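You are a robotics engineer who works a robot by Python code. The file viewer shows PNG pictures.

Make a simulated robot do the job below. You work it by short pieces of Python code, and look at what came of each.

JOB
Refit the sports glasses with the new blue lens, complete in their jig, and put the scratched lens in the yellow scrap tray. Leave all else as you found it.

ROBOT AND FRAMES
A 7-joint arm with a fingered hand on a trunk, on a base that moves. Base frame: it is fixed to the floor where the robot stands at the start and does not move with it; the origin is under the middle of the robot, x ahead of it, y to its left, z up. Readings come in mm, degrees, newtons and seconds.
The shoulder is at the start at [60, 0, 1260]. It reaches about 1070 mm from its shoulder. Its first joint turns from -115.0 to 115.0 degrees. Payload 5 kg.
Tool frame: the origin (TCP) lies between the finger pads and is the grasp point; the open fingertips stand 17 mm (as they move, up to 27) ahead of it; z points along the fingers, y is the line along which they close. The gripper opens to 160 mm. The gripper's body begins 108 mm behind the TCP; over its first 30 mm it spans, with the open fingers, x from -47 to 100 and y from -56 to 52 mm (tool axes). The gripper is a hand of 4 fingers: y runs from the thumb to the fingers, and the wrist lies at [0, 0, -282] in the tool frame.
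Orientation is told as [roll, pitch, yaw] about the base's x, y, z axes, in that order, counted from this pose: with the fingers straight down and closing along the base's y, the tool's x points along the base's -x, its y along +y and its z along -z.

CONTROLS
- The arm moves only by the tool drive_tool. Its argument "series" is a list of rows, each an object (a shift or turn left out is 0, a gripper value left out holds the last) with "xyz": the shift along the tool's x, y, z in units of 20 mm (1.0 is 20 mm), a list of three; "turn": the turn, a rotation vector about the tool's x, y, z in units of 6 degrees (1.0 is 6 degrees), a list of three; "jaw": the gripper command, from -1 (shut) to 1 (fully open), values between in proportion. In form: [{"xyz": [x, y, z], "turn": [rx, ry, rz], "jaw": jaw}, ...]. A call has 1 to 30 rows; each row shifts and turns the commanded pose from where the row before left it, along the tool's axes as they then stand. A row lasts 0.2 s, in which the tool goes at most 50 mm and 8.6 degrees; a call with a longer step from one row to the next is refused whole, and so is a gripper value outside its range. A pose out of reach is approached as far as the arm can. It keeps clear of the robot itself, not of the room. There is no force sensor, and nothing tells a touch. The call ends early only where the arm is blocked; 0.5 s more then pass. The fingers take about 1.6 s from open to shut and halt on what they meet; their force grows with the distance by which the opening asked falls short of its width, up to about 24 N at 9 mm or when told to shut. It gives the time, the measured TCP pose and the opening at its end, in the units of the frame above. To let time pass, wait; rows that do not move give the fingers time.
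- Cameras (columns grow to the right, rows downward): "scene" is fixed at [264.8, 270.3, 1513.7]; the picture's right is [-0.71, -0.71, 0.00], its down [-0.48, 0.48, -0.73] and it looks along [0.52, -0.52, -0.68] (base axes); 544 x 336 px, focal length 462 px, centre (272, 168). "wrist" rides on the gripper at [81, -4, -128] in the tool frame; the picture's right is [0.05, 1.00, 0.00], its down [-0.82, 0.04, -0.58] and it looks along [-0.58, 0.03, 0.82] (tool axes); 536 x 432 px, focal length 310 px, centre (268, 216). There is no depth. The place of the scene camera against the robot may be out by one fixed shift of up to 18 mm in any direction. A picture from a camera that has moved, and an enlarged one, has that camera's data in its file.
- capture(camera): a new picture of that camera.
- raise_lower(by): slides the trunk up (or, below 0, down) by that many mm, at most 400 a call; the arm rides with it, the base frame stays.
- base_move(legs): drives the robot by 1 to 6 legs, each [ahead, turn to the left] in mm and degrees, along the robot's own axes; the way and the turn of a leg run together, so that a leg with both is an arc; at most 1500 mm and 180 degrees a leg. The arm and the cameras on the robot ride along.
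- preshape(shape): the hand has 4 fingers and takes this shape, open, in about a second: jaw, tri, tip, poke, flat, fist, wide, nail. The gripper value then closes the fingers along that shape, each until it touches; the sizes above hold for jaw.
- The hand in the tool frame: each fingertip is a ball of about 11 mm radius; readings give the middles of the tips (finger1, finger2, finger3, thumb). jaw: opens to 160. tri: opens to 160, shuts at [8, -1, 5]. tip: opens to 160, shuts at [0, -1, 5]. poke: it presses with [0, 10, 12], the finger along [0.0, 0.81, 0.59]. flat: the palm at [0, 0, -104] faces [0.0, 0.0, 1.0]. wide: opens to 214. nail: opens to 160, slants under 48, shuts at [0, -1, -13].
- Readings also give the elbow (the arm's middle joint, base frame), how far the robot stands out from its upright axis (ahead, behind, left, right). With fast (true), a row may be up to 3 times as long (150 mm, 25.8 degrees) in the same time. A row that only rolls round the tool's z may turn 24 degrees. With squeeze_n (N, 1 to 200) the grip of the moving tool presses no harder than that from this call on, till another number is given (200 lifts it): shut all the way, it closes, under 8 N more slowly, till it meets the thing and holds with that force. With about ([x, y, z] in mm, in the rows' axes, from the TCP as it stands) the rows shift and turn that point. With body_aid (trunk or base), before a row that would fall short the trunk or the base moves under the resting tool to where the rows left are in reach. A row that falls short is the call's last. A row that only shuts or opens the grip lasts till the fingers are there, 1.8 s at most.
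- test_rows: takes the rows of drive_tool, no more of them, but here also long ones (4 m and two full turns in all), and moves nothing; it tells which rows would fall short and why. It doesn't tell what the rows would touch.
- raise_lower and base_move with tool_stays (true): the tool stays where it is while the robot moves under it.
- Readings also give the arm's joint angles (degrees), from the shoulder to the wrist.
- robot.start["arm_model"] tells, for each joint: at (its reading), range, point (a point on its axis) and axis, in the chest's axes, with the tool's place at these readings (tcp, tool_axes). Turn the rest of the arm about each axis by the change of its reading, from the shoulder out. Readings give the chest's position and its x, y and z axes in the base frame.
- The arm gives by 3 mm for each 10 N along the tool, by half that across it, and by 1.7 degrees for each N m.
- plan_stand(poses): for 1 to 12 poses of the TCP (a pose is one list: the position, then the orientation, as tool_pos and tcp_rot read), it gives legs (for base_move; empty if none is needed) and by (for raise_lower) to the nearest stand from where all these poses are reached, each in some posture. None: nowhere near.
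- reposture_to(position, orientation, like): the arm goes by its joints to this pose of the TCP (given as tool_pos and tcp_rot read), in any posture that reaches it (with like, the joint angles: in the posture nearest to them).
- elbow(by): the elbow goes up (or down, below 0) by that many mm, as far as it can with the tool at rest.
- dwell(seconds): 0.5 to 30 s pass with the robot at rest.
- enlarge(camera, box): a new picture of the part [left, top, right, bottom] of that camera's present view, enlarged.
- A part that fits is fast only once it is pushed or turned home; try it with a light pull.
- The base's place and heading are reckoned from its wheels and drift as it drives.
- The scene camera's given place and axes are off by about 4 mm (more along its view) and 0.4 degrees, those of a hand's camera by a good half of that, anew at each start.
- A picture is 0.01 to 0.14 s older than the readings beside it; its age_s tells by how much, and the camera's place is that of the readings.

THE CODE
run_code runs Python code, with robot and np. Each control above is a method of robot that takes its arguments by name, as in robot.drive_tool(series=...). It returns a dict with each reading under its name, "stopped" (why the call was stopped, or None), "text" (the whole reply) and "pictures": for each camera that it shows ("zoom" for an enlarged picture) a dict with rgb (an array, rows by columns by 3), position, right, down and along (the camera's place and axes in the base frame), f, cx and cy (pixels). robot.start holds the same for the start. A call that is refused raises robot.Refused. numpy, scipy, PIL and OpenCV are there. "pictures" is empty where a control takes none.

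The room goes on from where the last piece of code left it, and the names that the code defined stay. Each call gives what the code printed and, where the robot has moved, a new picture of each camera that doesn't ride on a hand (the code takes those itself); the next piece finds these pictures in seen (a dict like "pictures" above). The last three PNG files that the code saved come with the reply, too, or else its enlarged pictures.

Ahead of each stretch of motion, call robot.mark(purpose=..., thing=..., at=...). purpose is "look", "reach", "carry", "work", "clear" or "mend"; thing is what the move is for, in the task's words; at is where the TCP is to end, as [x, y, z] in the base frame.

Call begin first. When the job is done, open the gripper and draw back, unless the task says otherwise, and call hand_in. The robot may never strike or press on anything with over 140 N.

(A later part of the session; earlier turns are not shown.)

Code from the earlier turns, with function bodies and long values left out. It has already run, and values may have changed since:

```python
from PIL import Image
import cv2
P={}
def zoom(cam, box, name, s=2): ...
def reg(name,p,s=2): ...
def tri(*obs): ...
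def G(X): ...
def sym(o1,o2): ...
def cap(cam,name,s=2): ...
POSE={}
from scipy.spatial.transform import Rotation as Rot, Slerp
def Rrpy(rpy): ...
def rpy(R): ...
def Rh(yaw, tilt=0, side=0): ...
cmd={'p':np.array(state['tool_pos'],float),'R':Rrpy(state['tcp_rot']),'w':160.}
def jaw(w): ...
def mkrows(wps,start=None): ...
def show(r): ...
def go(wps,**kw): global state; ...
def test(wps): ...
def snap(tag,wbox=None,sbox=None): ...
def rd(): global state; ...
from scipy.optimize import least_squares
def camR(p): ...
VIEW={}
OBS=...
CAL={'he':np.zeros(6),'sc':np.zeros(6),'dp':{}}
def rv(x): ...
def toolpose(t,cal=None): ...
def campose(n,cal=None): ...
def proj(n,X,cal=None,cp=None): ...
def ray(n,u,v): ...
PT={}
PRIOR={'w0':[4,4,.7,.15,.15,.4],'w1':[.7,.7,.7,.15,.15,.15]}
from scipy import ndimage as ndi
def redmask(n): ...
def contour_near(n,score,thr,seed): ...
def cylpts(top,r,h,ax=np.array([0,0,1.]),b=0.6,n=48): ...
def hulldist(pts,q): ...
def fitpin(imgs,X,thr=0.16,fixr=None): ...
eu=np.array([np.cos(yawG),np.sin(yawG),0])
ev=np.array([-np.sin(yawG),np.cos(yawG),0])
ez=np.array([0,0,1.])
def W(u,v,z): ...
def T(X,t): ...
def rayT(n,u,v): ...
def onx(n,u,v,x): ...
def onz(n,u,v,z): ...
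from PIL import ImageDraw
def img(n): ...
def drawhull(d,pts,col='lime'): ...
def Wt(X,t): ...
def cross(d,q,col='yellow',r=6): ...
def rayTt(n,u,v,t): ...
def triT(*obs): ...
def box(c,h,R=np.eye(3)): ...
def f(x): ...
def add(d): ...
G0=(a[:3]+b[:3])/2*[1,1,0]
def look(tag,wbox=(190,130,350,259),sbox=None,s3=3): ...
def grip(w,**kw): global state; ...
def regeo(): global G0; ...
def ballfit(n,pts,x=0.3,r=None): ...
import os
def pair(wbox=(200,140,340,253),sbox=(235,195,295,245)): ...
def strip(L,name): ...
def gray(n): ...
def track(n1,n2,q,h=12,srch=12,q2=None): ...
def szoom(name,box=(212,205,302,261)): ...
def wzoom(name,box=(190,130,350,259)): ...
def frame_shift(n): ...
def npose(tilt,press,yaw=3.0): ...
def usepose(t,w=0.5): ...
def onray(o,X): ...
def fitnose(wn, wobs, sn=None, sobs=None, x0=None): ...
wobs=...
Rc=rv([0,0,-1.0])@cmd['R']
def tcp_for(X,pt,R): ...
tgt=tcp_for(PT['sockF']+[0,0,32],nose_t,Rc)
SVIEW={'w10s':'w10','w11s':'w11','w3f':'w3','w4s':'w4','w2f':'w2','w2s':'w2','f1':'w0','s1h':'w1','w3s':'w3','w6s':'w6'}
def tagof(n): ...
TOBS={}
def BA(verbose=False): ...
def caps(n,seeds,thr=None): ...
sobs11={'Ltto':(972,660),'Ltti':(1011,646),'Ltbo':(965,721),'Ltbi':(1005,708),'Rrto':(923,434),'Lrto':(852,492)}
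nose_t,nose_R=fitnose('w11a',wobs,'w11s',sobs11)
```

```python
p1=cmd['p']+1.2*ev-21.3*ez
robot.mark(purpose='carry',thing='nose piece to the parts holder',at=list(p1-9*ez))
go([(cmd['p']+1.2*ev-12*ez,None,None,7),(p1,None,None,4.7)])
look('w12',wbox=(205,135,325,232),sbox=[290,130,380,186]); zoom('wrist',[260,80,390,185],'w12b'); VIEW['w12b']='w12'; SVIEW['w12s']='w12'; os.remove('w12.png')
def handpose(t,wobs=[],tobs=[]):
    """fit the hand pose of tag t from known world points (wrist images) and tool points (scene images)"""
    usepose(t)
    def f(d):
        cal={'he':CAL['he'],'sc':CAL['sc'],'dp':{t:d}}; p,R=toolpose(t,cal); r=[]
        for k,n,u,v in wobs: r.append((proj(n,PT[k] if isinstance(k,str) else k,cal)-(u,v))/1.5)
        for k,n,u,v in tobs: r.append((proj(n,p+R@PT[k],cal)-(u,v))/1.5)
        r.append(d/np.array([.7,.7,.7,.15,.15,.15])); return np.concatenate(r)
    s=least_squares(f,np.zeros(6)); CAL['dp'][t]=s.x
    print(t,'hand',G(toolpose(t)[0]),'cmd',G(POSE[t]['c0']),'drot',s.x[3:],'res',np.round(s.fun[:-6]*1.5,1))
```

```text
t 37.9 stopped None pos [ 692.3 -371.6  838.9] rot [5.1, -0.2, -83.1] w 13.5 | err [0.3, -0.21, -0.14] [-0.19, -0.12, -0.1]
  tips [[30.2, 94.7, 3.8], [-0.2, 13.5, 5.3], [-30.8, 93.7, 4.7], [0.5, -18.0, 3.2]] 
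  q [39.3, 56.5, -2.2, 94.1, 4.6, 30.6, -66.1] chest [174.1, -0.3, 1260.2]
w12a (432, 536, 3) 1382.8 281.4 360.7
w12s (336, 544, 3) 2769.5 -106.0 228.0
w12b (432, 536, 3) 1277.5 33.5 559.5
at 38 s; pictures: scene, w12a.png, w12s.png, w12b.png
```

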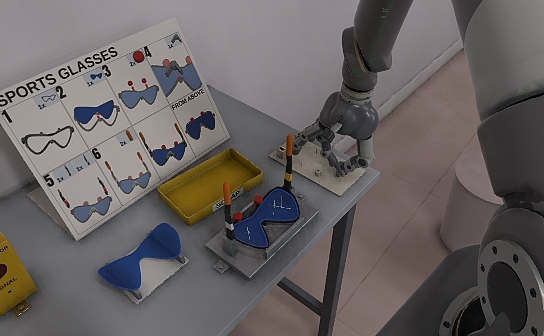

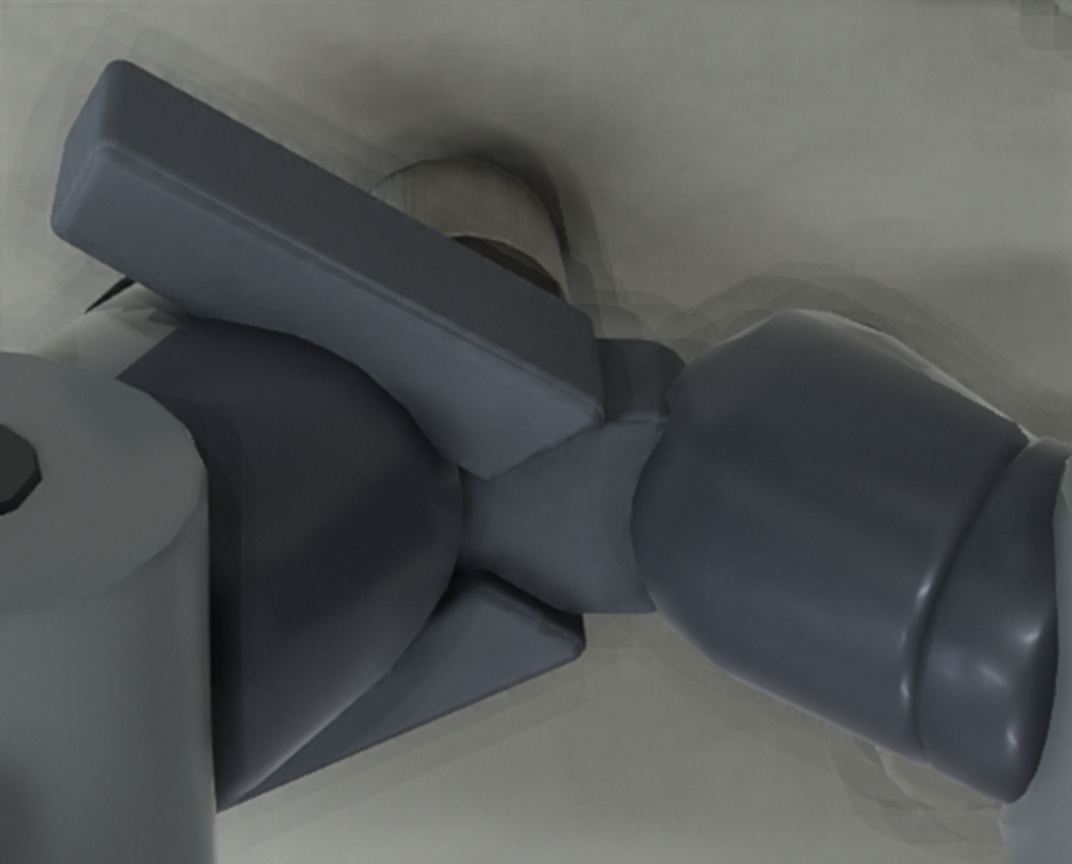

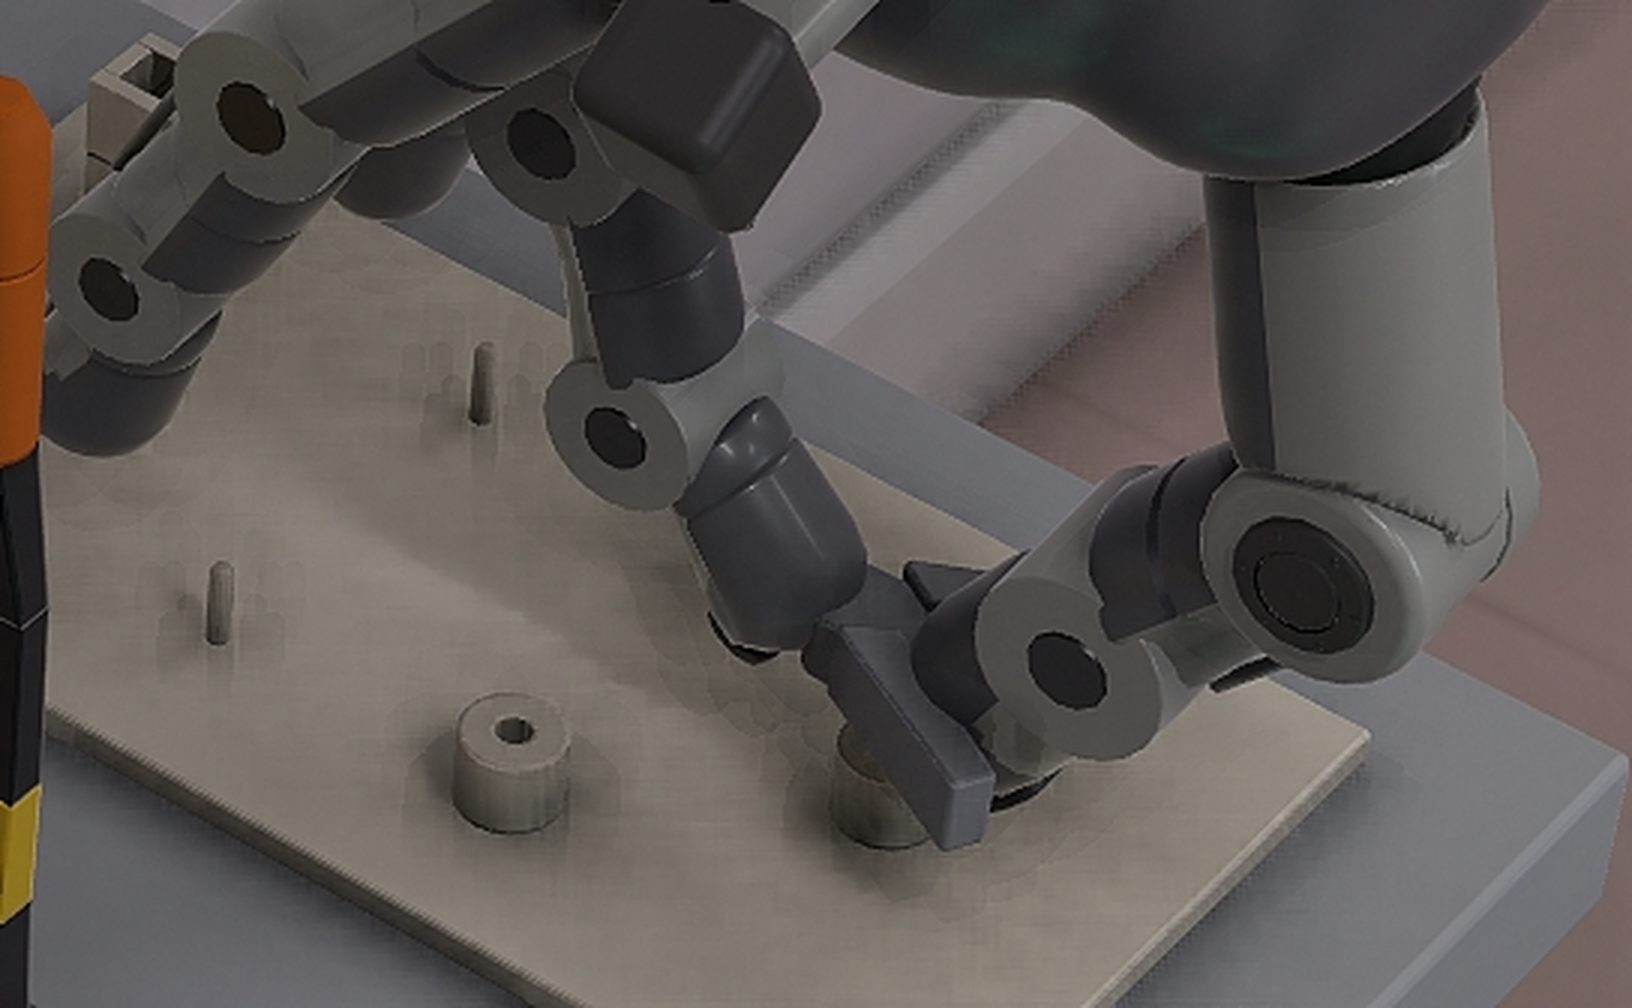

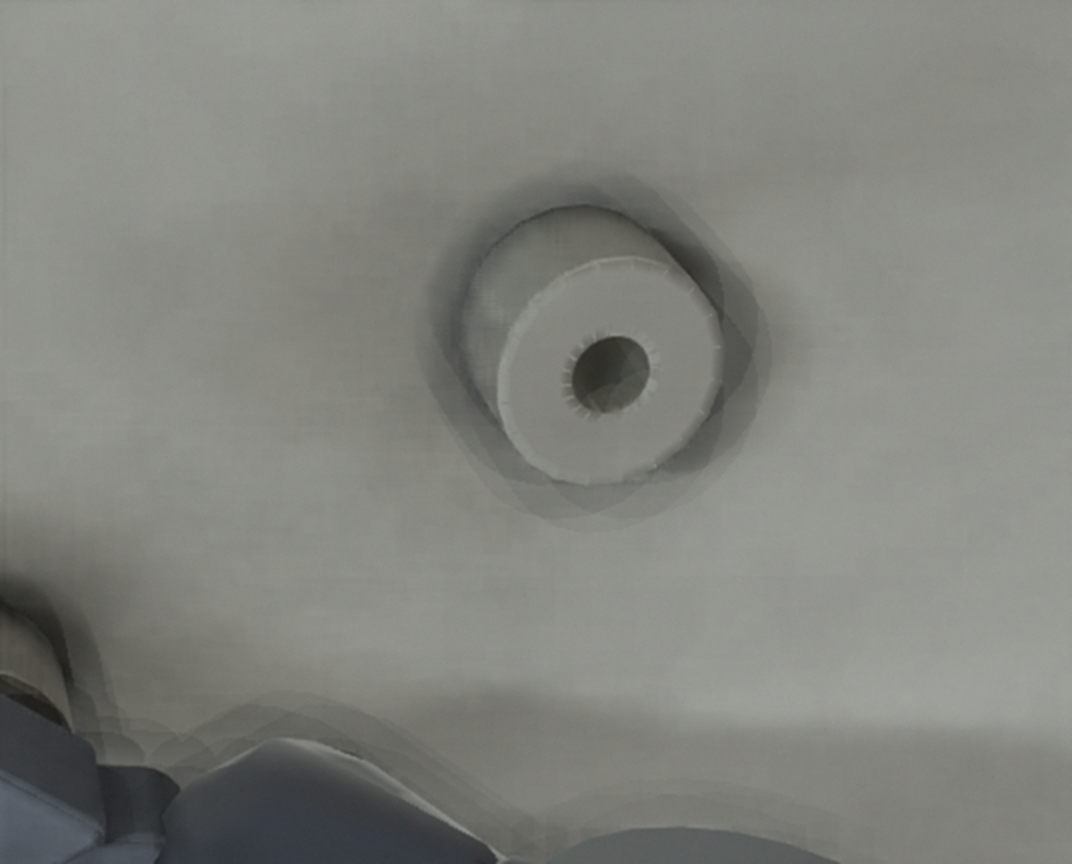

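```python
c=caps('w12s',[(615,438,33),(1067,669,42)]); h=caps('w12b',[(611,374,39)]); print(c,h)
handpose('w12',[('sockL','w12b')+h[0]],[('T:f2cap','w12s')+c[0],('T:thcap','w12s')+c[1],('T:Ltto','w12s',952,790)])
print('stem root',G(Wt(nose_t,'w12')),'hole',G(PT['sockF']))
im=img('w12a'); d=ImageDraw.Draw(im); a=np.linspace(0,2*np.pi,60)
for z in (0,-11.8): d.line([tuple(q) for q in proj('w12a',PT['sockF']+np.c_[6.9*np.cos(a),6.9*np.sin(a),np.full(60,z)])],fill='lime')
im.crop((300,100,750,400)).resize((900,600)).save('o.png')
```

```text
[(614.8, 438.6), (1066.5, 671.3)] [(609.3, 374.0)]
w12 hand [ -61.57 -226.24  839.08] cmd [ -61.09 -224.95  839.04] drot [-0.02 -0.03 -0.09] res [-0.7  0.4  0.1  1.3 -0.6  0.5  1.6 -1.5]
stem root [ -66.54 -226.13  831.55] hole [ -66.22 -225.33  821.72]
at 38 s; pictures: o.png
```

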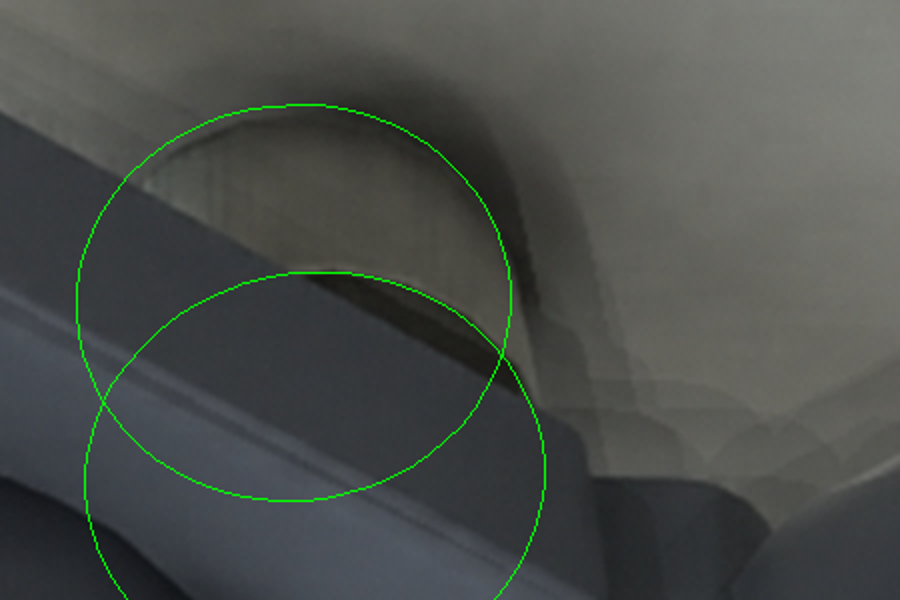

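```python
p1=cmd['p']+0.9*ev+0.3*eu
go([(p1-2.0*ez,None,None,2.5),(p1-6.8*ez,None,None,1.6)])
look('w13',wbox=(205,135,325,232),sbox=[305,145,365,185]); SVIEW['w13s']='w13'; os.remove('w13.png')
```

```text
t 38.9 stopped None pos [ 692.2 -371.6  831.3] rot [5.1, -0.1, -83.1] w 14.0 | err [-0.02, -1.13, -0.94] [-0.09, -0.11, -0.1]
  tips [[30.2, 94.7, 3.8], [0.0, 12.4, 4.6], [-30.8, 93.7, 4.7], [-0.1, -18.3, 2.7]] 
  q [39.3, 57.2, -2.1, 93.8, 4.8, 30.0, -65.9] chest [174.1, -0.3, 1260.2]
w13a (432, 536, 3) 1382.8 281.4 360.7
w13s (336, 544, 3) 3877.2 -257.2 193.2
at 39 s; pictures: scene, w13a.png, w13s.png
```

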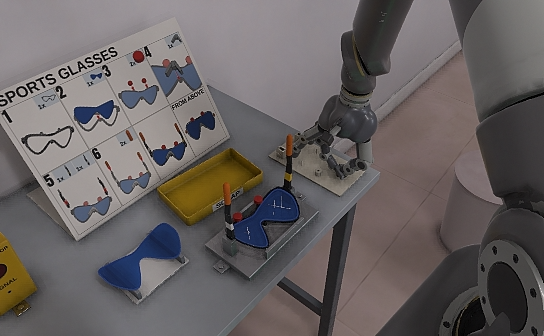

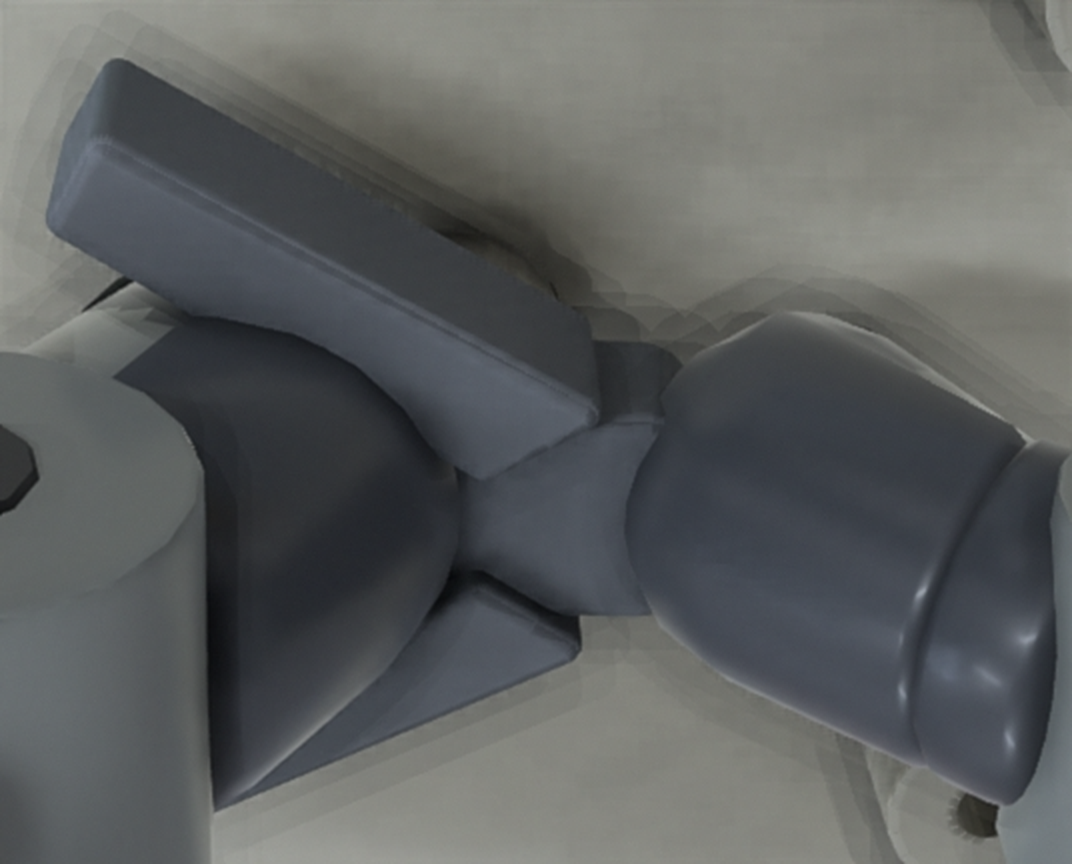

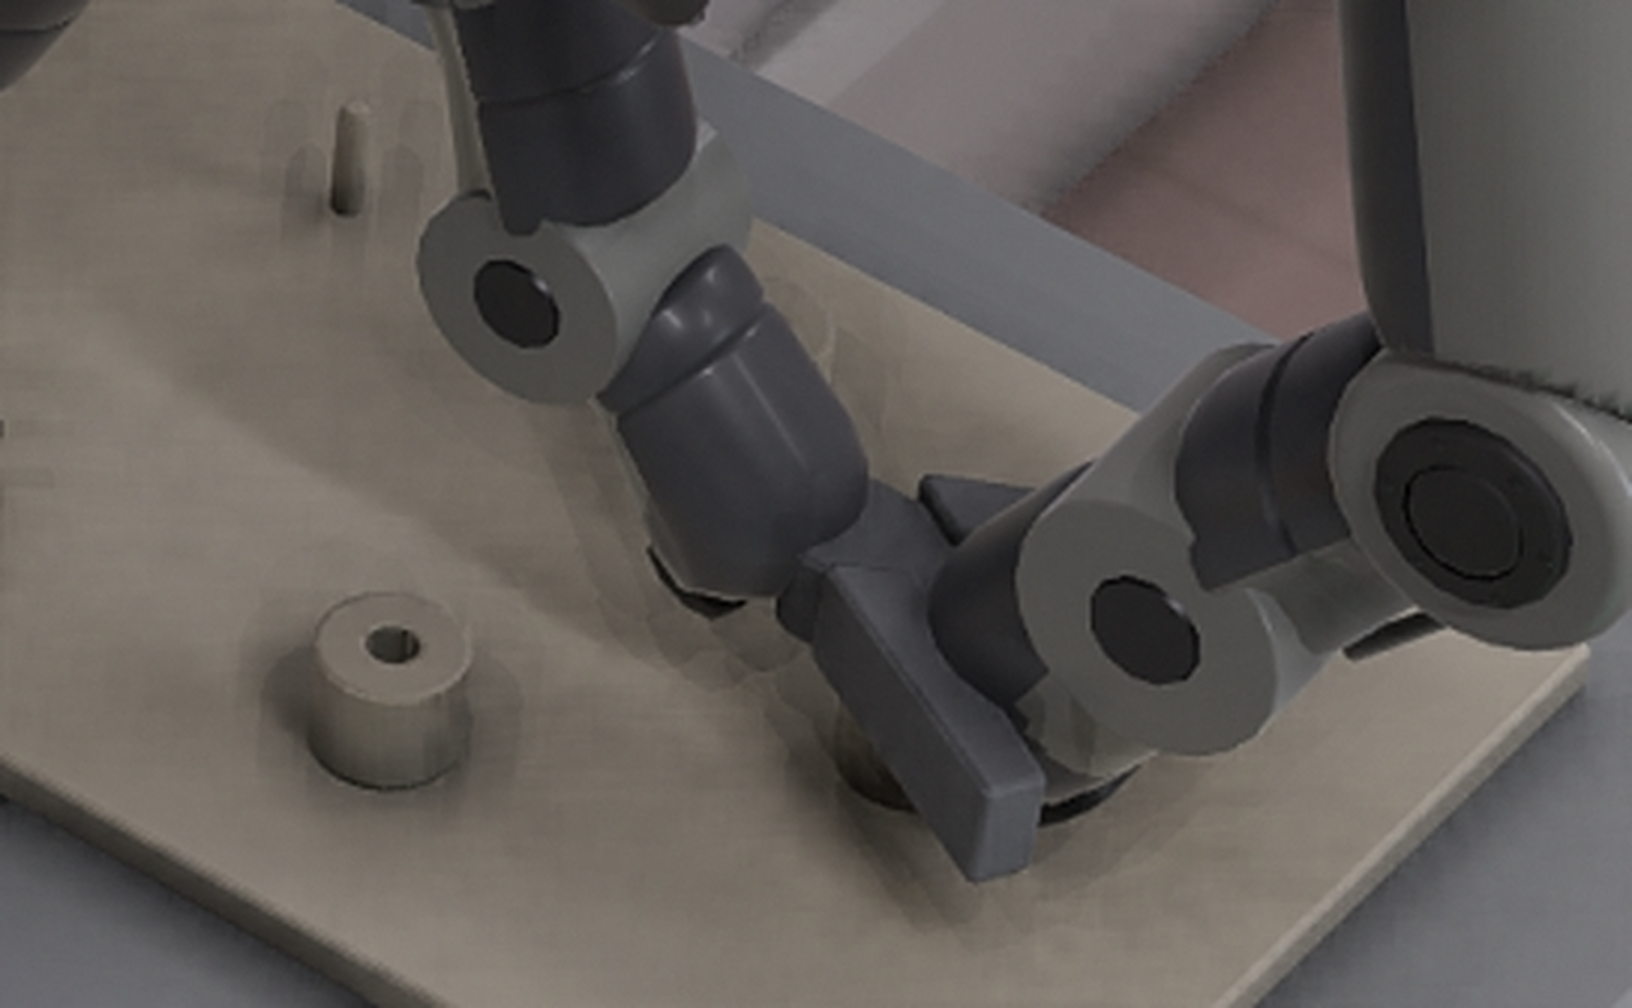

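```python
go([(cmd['p']-1.5*ez,None,None,1.6)])
NOSE_HOLD={'p':cmd['p'].copy(),'R':cmd['R'].copy()}
robot.mark(purpose='clear',thing='nose piece in the parts holder',at=list(cmd['p']+40*ez))
grip(28)
go([(cmd['p']+12*ez,None,None,6),(cmd['p']+45*ez,None,None,17)])
look('w14',wbox=(205,105,335,210),sbox=[300,140,370,184]); SVIEW['w14s']='w14'; os.remove('w14.png')
```

```text
t 39.5 stopped None pos [ 691.4 -371.5  829.9] rot [5.1, -0.1, -83.1] w 14.0 | err [-0.82, -1.03, -0.84] [-0.09, -0.11, -0.1]
  tips [[30.2, 94.7, 3.8], [0.0, 12.4, 4.6], [-30.8, 93.7, 4.7], [-0.1, -18.3, 2.7]] 
  q [39.3, 57.5, -2.0, 93.7, 4.9, 29.8, -65.9] chest [174.0, -0.3, 1260.2]
t 41.0 stopped None pos [ 691.5 -371.6  830.1] rot [5.2, -0.2, -83.0] w 28.5 | err [-0.72, -1.13, -0.64] [-0.17, -0.22, 0.0]
  tips [[29.2, 123.5, -13.9], [0.5, 23.7, 6.1], [-29.7, 122.1, -12.0], [-0.2, -26.0, 3.5]] 
  q [39.3, 57.5, -2.0, 93.7, 4.9, 29.8, -65.9] chest [174.1, -0.3, 1260.2]
t 42.3 stopped None pos [ 691.2 -371.9  874.5] rot [5.0, 0.1, -83.0] w 28.5 | err [-1.02, -1.43, -1.24] [0.1, 0.01, 0.0]
  tips [[30.6, 124.8, -14.7], [0.5, 23.7, 6.1], [-29.7, 122.1, -12.0], [-0.2, -26.0, 3.5]] 
  q [37.8, 52.2, -4.0, 95.6, 5.1, 34.3, -67.8] chest [174.6, -0.7, 1260.9]
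w14a (432, 536, 3) 1277.5 259.8 456.7
w14s (336, 544, 3) 3524.8 -209.1 213.8
at 42 s; pictures: scene, w14a.png, w14s.png
```

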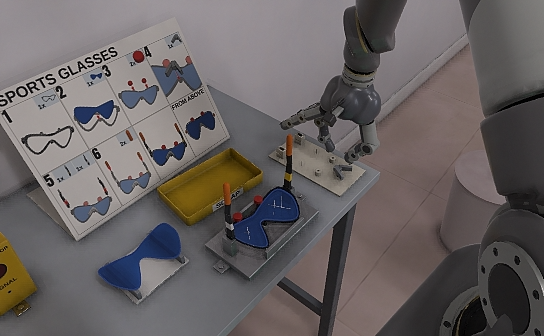

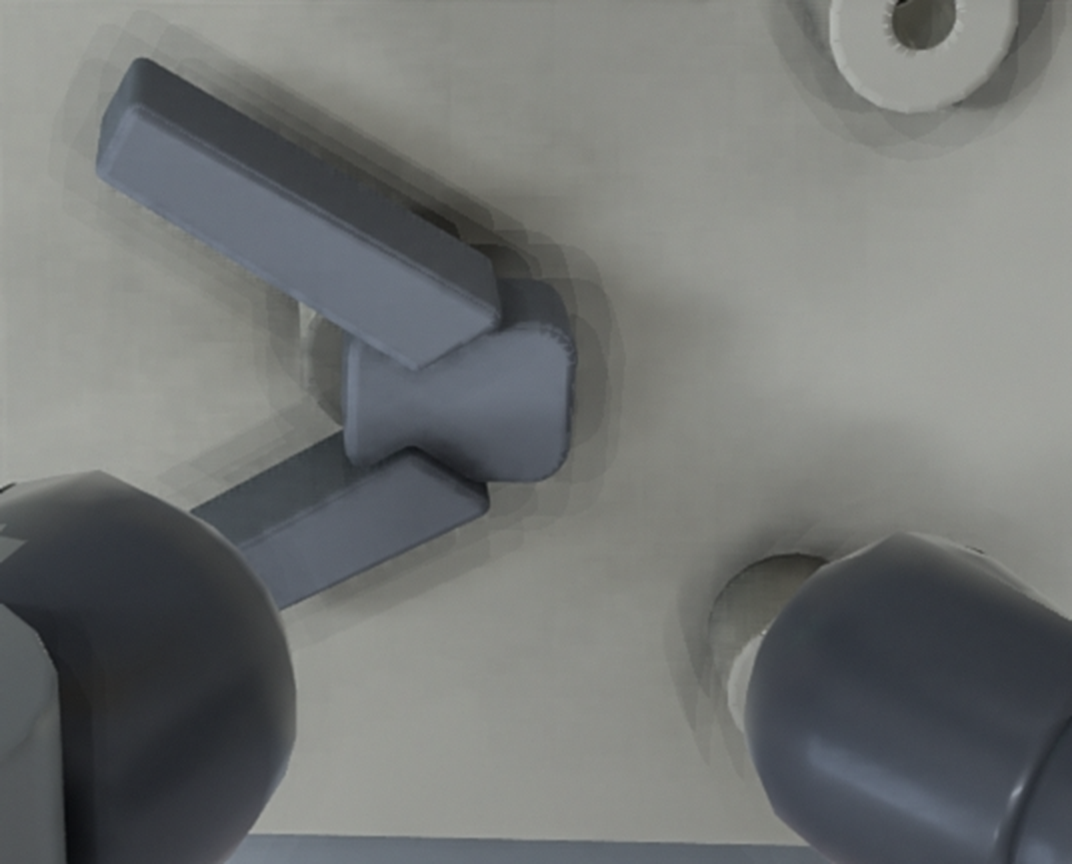

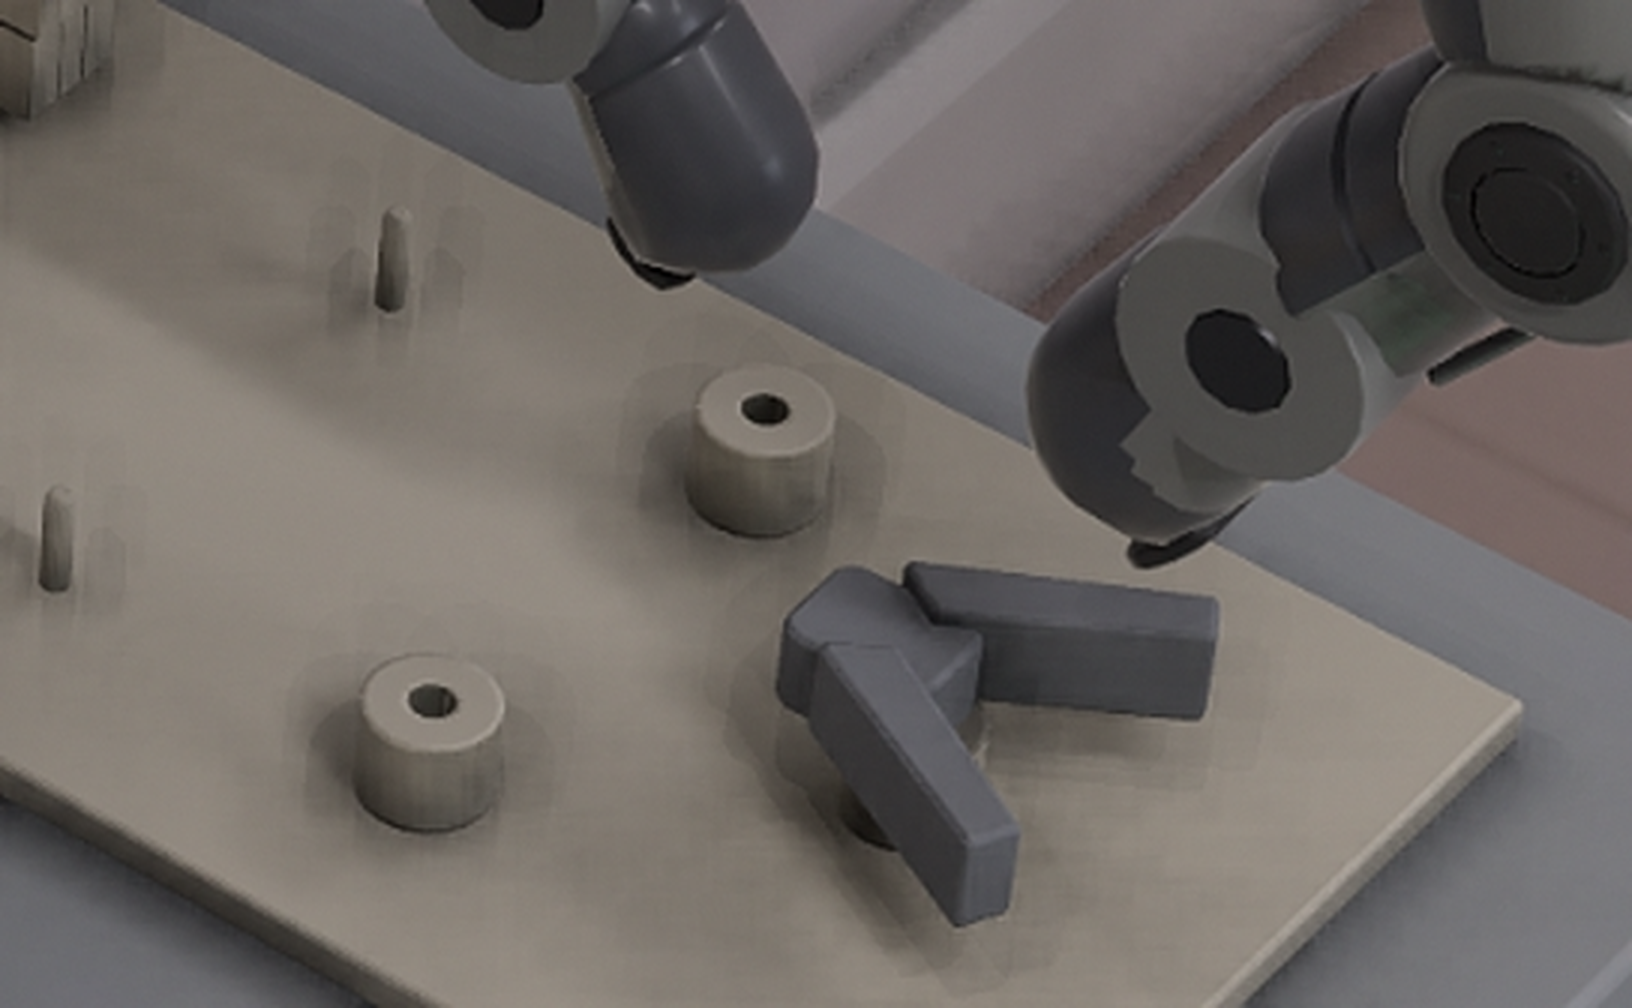

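```python
regeo()
def RP(yaw,tilt,side=0): return Rrpy([0,0,-85+yaw])@Rot.from_euler('y',side,degrees=True).as_matrix()@Rot.from_euler('x',-tilt,degrees=True).as_matrix()
R1=RP(-20,-3,-3); print(G(G0+R1[:,2]*-140))
tgt=W(0,-30.3,888)
robot.mark(purpose='reach',thing='right red pin',at=list(tgt))
go([(W(-55,-200,950),None,None,40),(W(-35,-130,1014),RP(-6,2),None,45),(W(-20,-85,1022),RP(-12,0,-1),30,45),(W(-4,-40,1012),RP(-18,-2,-2),None,45),(W(0,-29,975),R1,None,40),(W(0,-30.3,910),R1,None,33),(tgt,R1,None,11)])
look('w15',wbox=(205,105,335,210),sbox=[215,165,305,221]); SVIEW['w15s']='w15'
```

```text
[ 735.95 -172.12  845.27    8.81    8.75] 1.4659443529548406
[ 730.59 -112.33  845.29    8.81    8.9 ] 1.855708688627922
[ 733.27 -142.23    0.  ] [  0.06 -30.01 845.27] [ -0.06  30.01 845.29]
{'Rw root out': array([-36.87,  -7.5 , 845.19]), 'Lw root out': array([-36.89,   7.44, 845.26]), 'blk front': array([-47.6 ,  -0.25, 843.01]), 'blk back': array([-31.11,   0.09, 843.52]), 'blk front bottom': array([-47.89,  -0.12, 834.39])}
lens surf [830.7820119565793, -0.0042310542329084665, -0.001135402512593433, 0.0038526321128208]
[  9.39   4.37 139.62]
t 45.6 stopped None pos [ 734.5 -173.2  887. ] rot [-3.1, -3.2, -105.0] w 32.2 | err [-1.41, -0.79, -1.0] [-0.17, 0.15, -0.01]
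  tips [[30.6, 124.8, -14.7], [0.5, 26.1, 6.4], [-29.7, 122.1, -12.0], [0.5, -27.6, 4.2]] 
  q [7.0, 49.1, -13.1, 102.0, 2.4, 38.7, -21.2] chest [174.2, -0.3, 1260.9]
w15a (432, 536, 3) 1277.5 259.8 456.7
w15s (336, 544, 3) 2769.5 344.0 18.0
at 46 s; pictures: scene, w15.png, w15a.png, w15s.png
```

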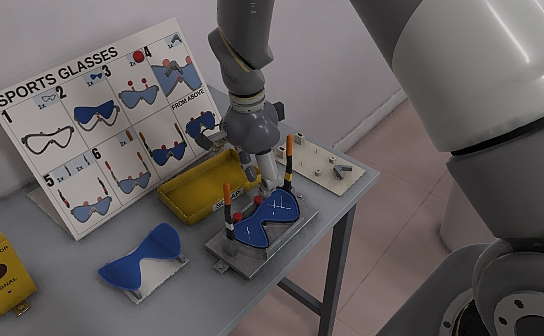

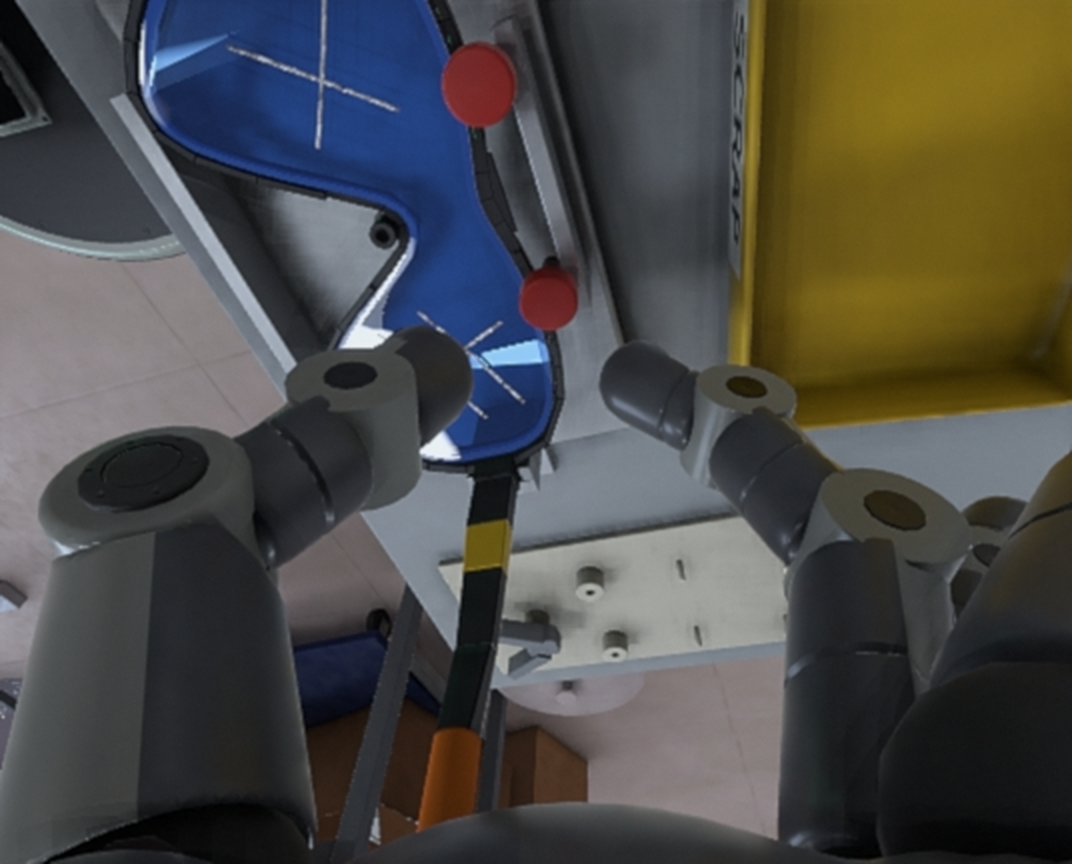

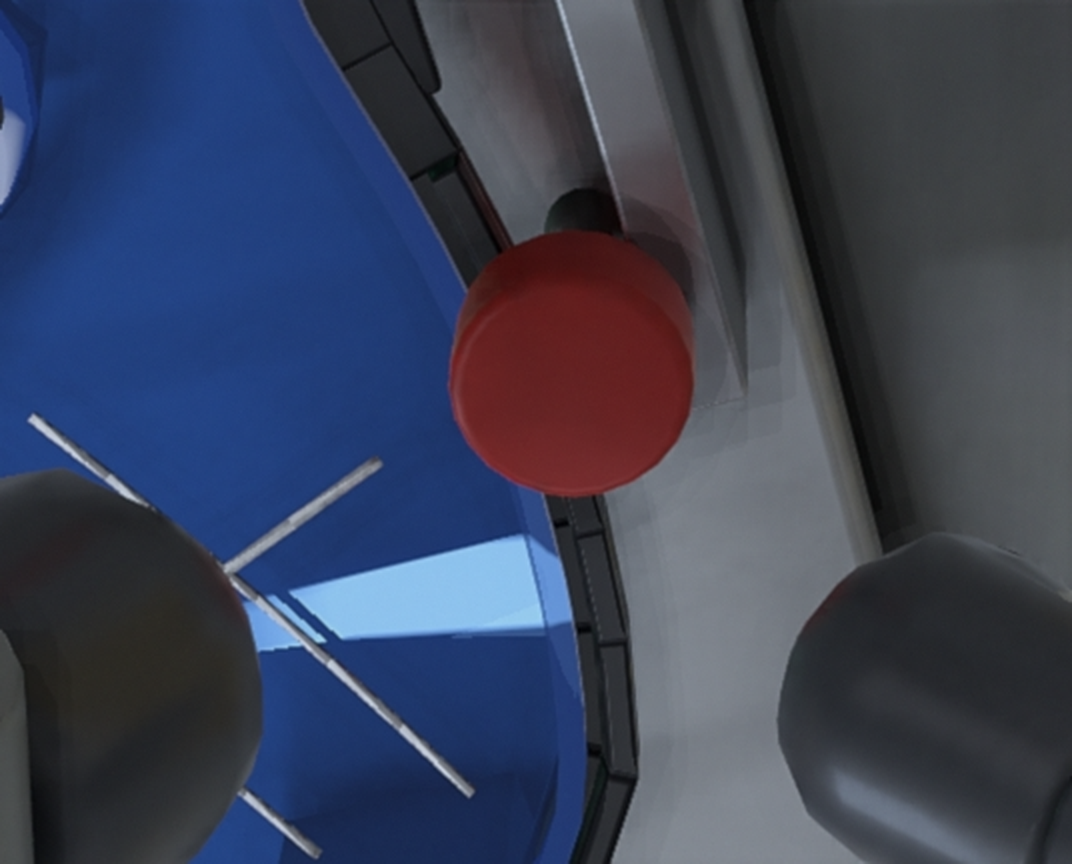

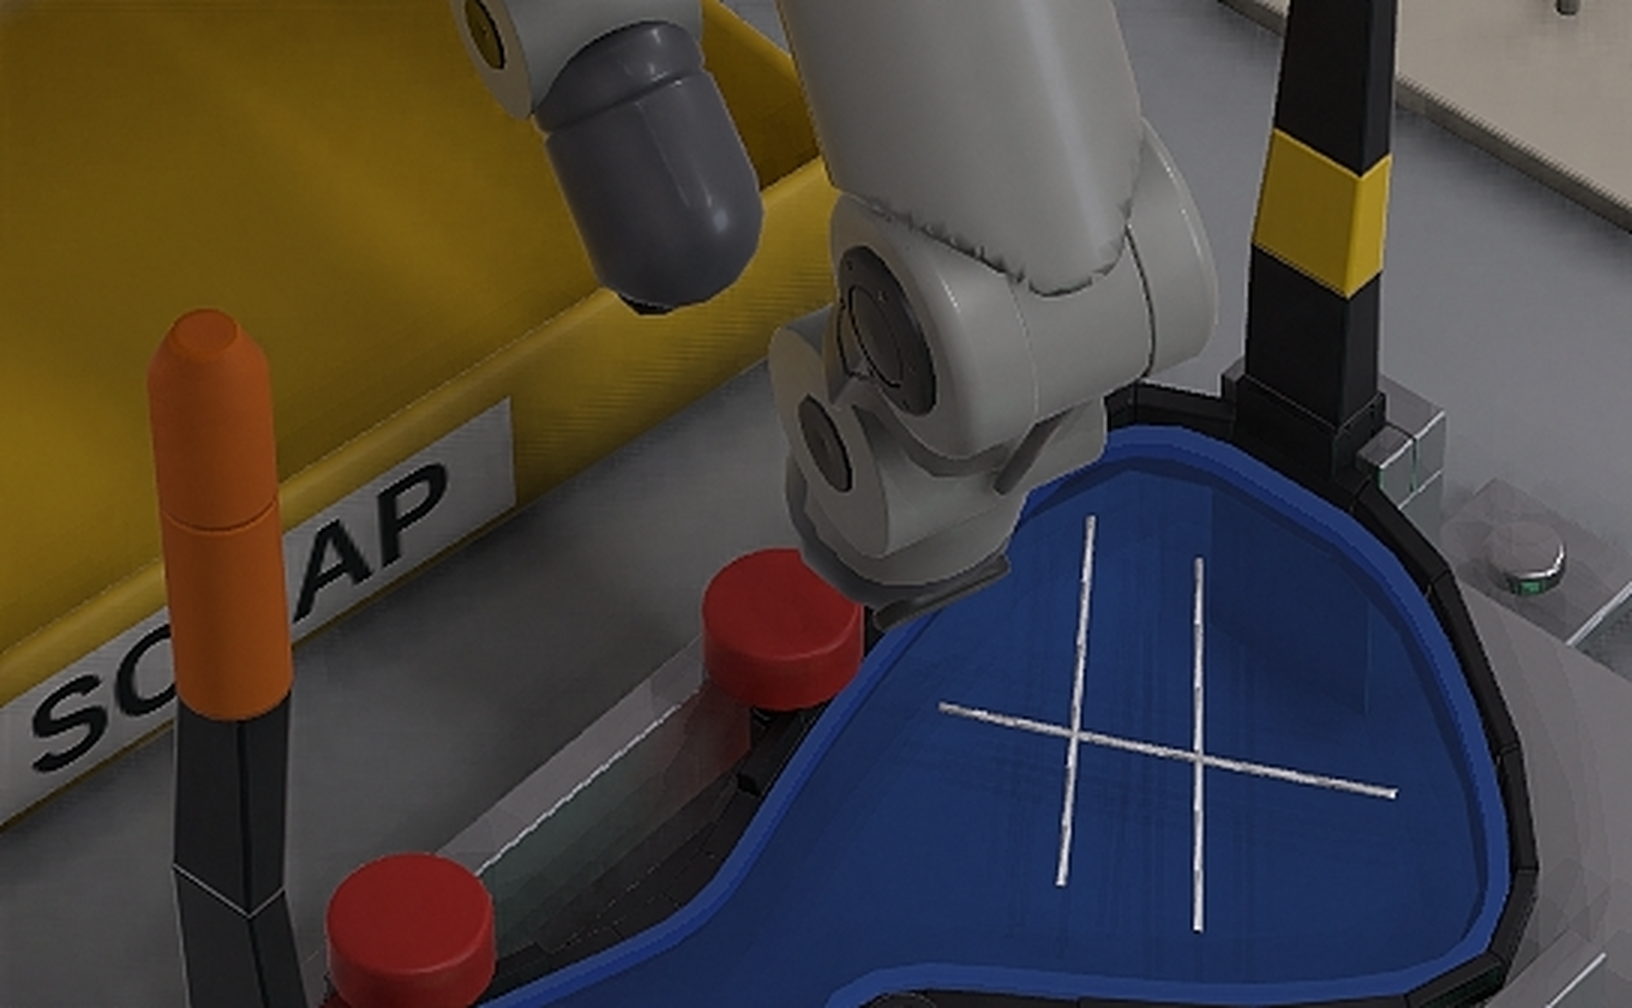

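```python
def frame_pose(n,keys=('x1','x2','x3','A1','A2','B1','B2','C1','C2','D2','E2')):
    A=[];B=[]
    for k in keys:
        o=[q for q in OBS[k] if q[0]=='j3'][0]
        q2=np.array(o[1:])+3*np.array([P[n]['cx']-P['j3']['cx'],P[n]['cy']-P['j3']['cy']])
        if not(30<q2[0]<1600 and 30<q2[1]<975): continue
        d,v=track('j3',n,o[1:],h=7,srch=7)
        if v>0.85: A.append(G(onz('j3',*o[1:],PT[k][2]))[:2]); B.append(G(onz(n,*(q2+3*d),PT[k][2]))[:2])
    A=np.array(A);B=np.array(B)
    s=least_squares(lambda x:(A@rv([0,0,x[2]])[:2,:2].T+x[:2]-B).ravel(),np.zeros(3))
    print('frame',s.x,len(A),np.abs(s.fun).max()); return s.x
FP=frame_pose('w15s')
def F(g): 
    g=np.array(g,float); return W(*(rv([0,0,FP[2]])@g+[FP[0],FP[1],0]))
def FPT(k): return F(G(PT[k]))
handpose('w15',[(FPT('B1'),'w15a',31,417),(FPT('C2'),'w15a',381,461),(FPT('B2'),'w15a',472,794),(FPT('A2'),'w15a',318,855),(FPT('x3'),'w15',321,81),(FPT('D2'),'w15',398,110),(FPT('E2'),'w15',318,149),('sockL','w15',589,591),('sockR','w15',615,653)])
pr=fitpin(['w15a'],FPT('redR'),fixr=(8.85,8.85)); print(G(pr[:3]),G(FPT('redR')))
# back wall: top edges seen from two sides
for z in (833,834,835,836):
    print(z,[G(onz(*o,z))[0].round(2) for o in [('w15a',585,100),('w15a',660,100),('w15s',640,735),('w15s',580,738),('w10b',910,380),('w10b',968,380),('w1b',750,646),('w1b',750,665)]])
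```

```text
frame [-0.93 -0.36  0.01] 8 0.15239300262226507
w15 hand [ -1.73 -29.96 887.26] cmd [ -0.  -30.3 888. ] drot [-0.14 -0.01 -0.03] res [ 1.   0.6 -1.1  0.1 -0.8 -0.2 -0.1 -0.8  0.5 -0.   1.2  0.8 -0.8 -1.7  1.4  1.1  0.4  1.4]
[ 735.68 -173.02  844.32    9.      9.  ] 1.5511762920247851
[ -0.29 -30.89 844.32] [ -0.87 -30.38 845.27]
833 [np.float64(5.23), np.float64(10.44), np.float64(6.13), np.float64(10.88), np.float64(6.4), np.float64(11.35), np.float64(7.04), np.float64(11.79)]
834 [np.float64(5.37), np.float64(10.55), np.float64(5.48), np.float64(10.23), np.float64(6.07), np.float64(10.99), np.float64(6.13), np.float64(10.87)]
835 [np.float64(5.51), np.float64(10.66), np.float64(4.84), np.float64(9.57), np.float64(5.75), np.float64(10.64), np.float64(5.23), np.float64(9.94)]
836 [np.float64(5.65), np.float64(10.77), np.float64(4.19), np.float64(8.92), np.float64(5.42), np.float64(10.29), np.float64(4.32), np.float64(9.02)]
at 46 s; pictures: none, as the robot has not moved
```

```python
usepose('w14')
def sonx(n,u,v,x):
    c,d=rayTt(n,u,v,tagof(n)); return c+d*(x-c[0])/d[0]
print(triT(('w14s',1135,562,'w14'),('w15s',878,624,'w15')))
for x in (6,7,8,9): print(x,sonx('w14s',1135,562,x),sonx('w15s',878,624,x),sonx('w15s',1005,572,-x+0.6),'| f2',sonx('w14s',663,287,x-2),sonx('w15s',645,313,x-2))
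print('caps',caps('w15s',[(825,443,30)]), onx('w15',350,375,13.8), onx('w15',746,387,11.25))
print('th ball',ballfit('w15a',[(262,700),(255,640),(235,590),(200,545),(160,512),(110,487),(65,470),(255,760)],r=12.7))
print('f2 ball',ballfit('w15a',[(778,720),(785,660),(810,612),(855,570),(900,546),(940,533),(790,775)],r=10.3))
```

```text
(array([  5.84, -29.42,  14.09]), array([0.86, 0.86]))
6 [  6.   -29.17  12.92] [  6.   -29.31  15.3 ] [ -5.4  -37.76   6.79] | f2 [ 4.   24.41 14.07] [ 4.   28.15 16.07]
7 [  7.   -29.56  11.92] [  7.   -31.54  12.86] [ -6.4  -35.66   9.09] | f2 [ 5.   23.94 13.07] [ 5.   25.71 13.65]
8 [  8.   -29.95  10.91] [  8.   -33.77  10.42] [ -7.4  -33.56  11.4 ] | f2 [ 6.   23.48 12.07] [ 6.   23.28 11.22]
9 [  9.   -30.33   9.91] [  9.   -35.99   7.98] [ -8.4  -31.46  13.7 ] | f2 [ 7.   23.01 11.07] [ 7.   20.84  8.8 ]
caps [(825.8, 444.3)] [ 13.8  -38.12 -22.73] [ 11.25  45.27 -16.35]
th ball (array([-27.91,  -0.14,  10.5 ]), array([-0.  , -0.02, -0.03, -0.13, -0.12, -0.06,  0.36,  0.21]))
f2 ball (array([26.37,  2.5 , 10.5 ]), array([ 0.03,  0.03, -0.06, -0.17, -0.05,  0.27,  0.09]))
at 46 s; pictures: none, as the robot has not moved
```

```python
R1=RP(-20,0,-5)
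pinR=W(-0.85,-30.45,845.2)
err=toolpose('w15')[0]-POSE['w15']['c0']; print(G(err+G0))
err=np.array([err[0],err[1],0])*0.7+[0,0,-0.4]
pg=pinR-R1@np.array([0.3,-0.9,2.2])-err; print(G(pg))
robot.mark(purpose='reach',thing='right red pin',at=list(pg))
go([(pg+[0,0,14],R1,27,14),(pg+[0,0,4],R1,None,6),(pg,R1,None,4)])
look('w16',wbox=(205,135,335,240),sbox=None)
os.remove('w16.png')
zoom('scene',[215,100,325,235],'w16s',3); SVIEW['w16s']='w16'
```

```text
[-1.73  0.34 -0.74]
[  1.17 -31.09 847.82]
t 46.8 stopped None pos [ 737.1 -173.7  846.2] rot [-0.2, -4.6, -105.2] w 27.0 | err [-0.05, -0.6, -1.62] [0.44, 0.09, -0.22]
  tips [[30.6, 124.8, -14.7], [-0.2, 23.7, 6.4], [-30.9, 122.8, -12.7], [0.4, -28.0, 5.6]] 
  q [6.2, 53.1, -12.9, 102.8, 5.1, 29.9, -17.9] chest [174.5, -0.4, 1261.0]
w16a (432, 536, 3) 1277.5 259.8 333.3
w16s (336, 544, 3) 1148.8 277.0 169.2
at 47 s; pictures: scene, w16a.png, w16s.png
```

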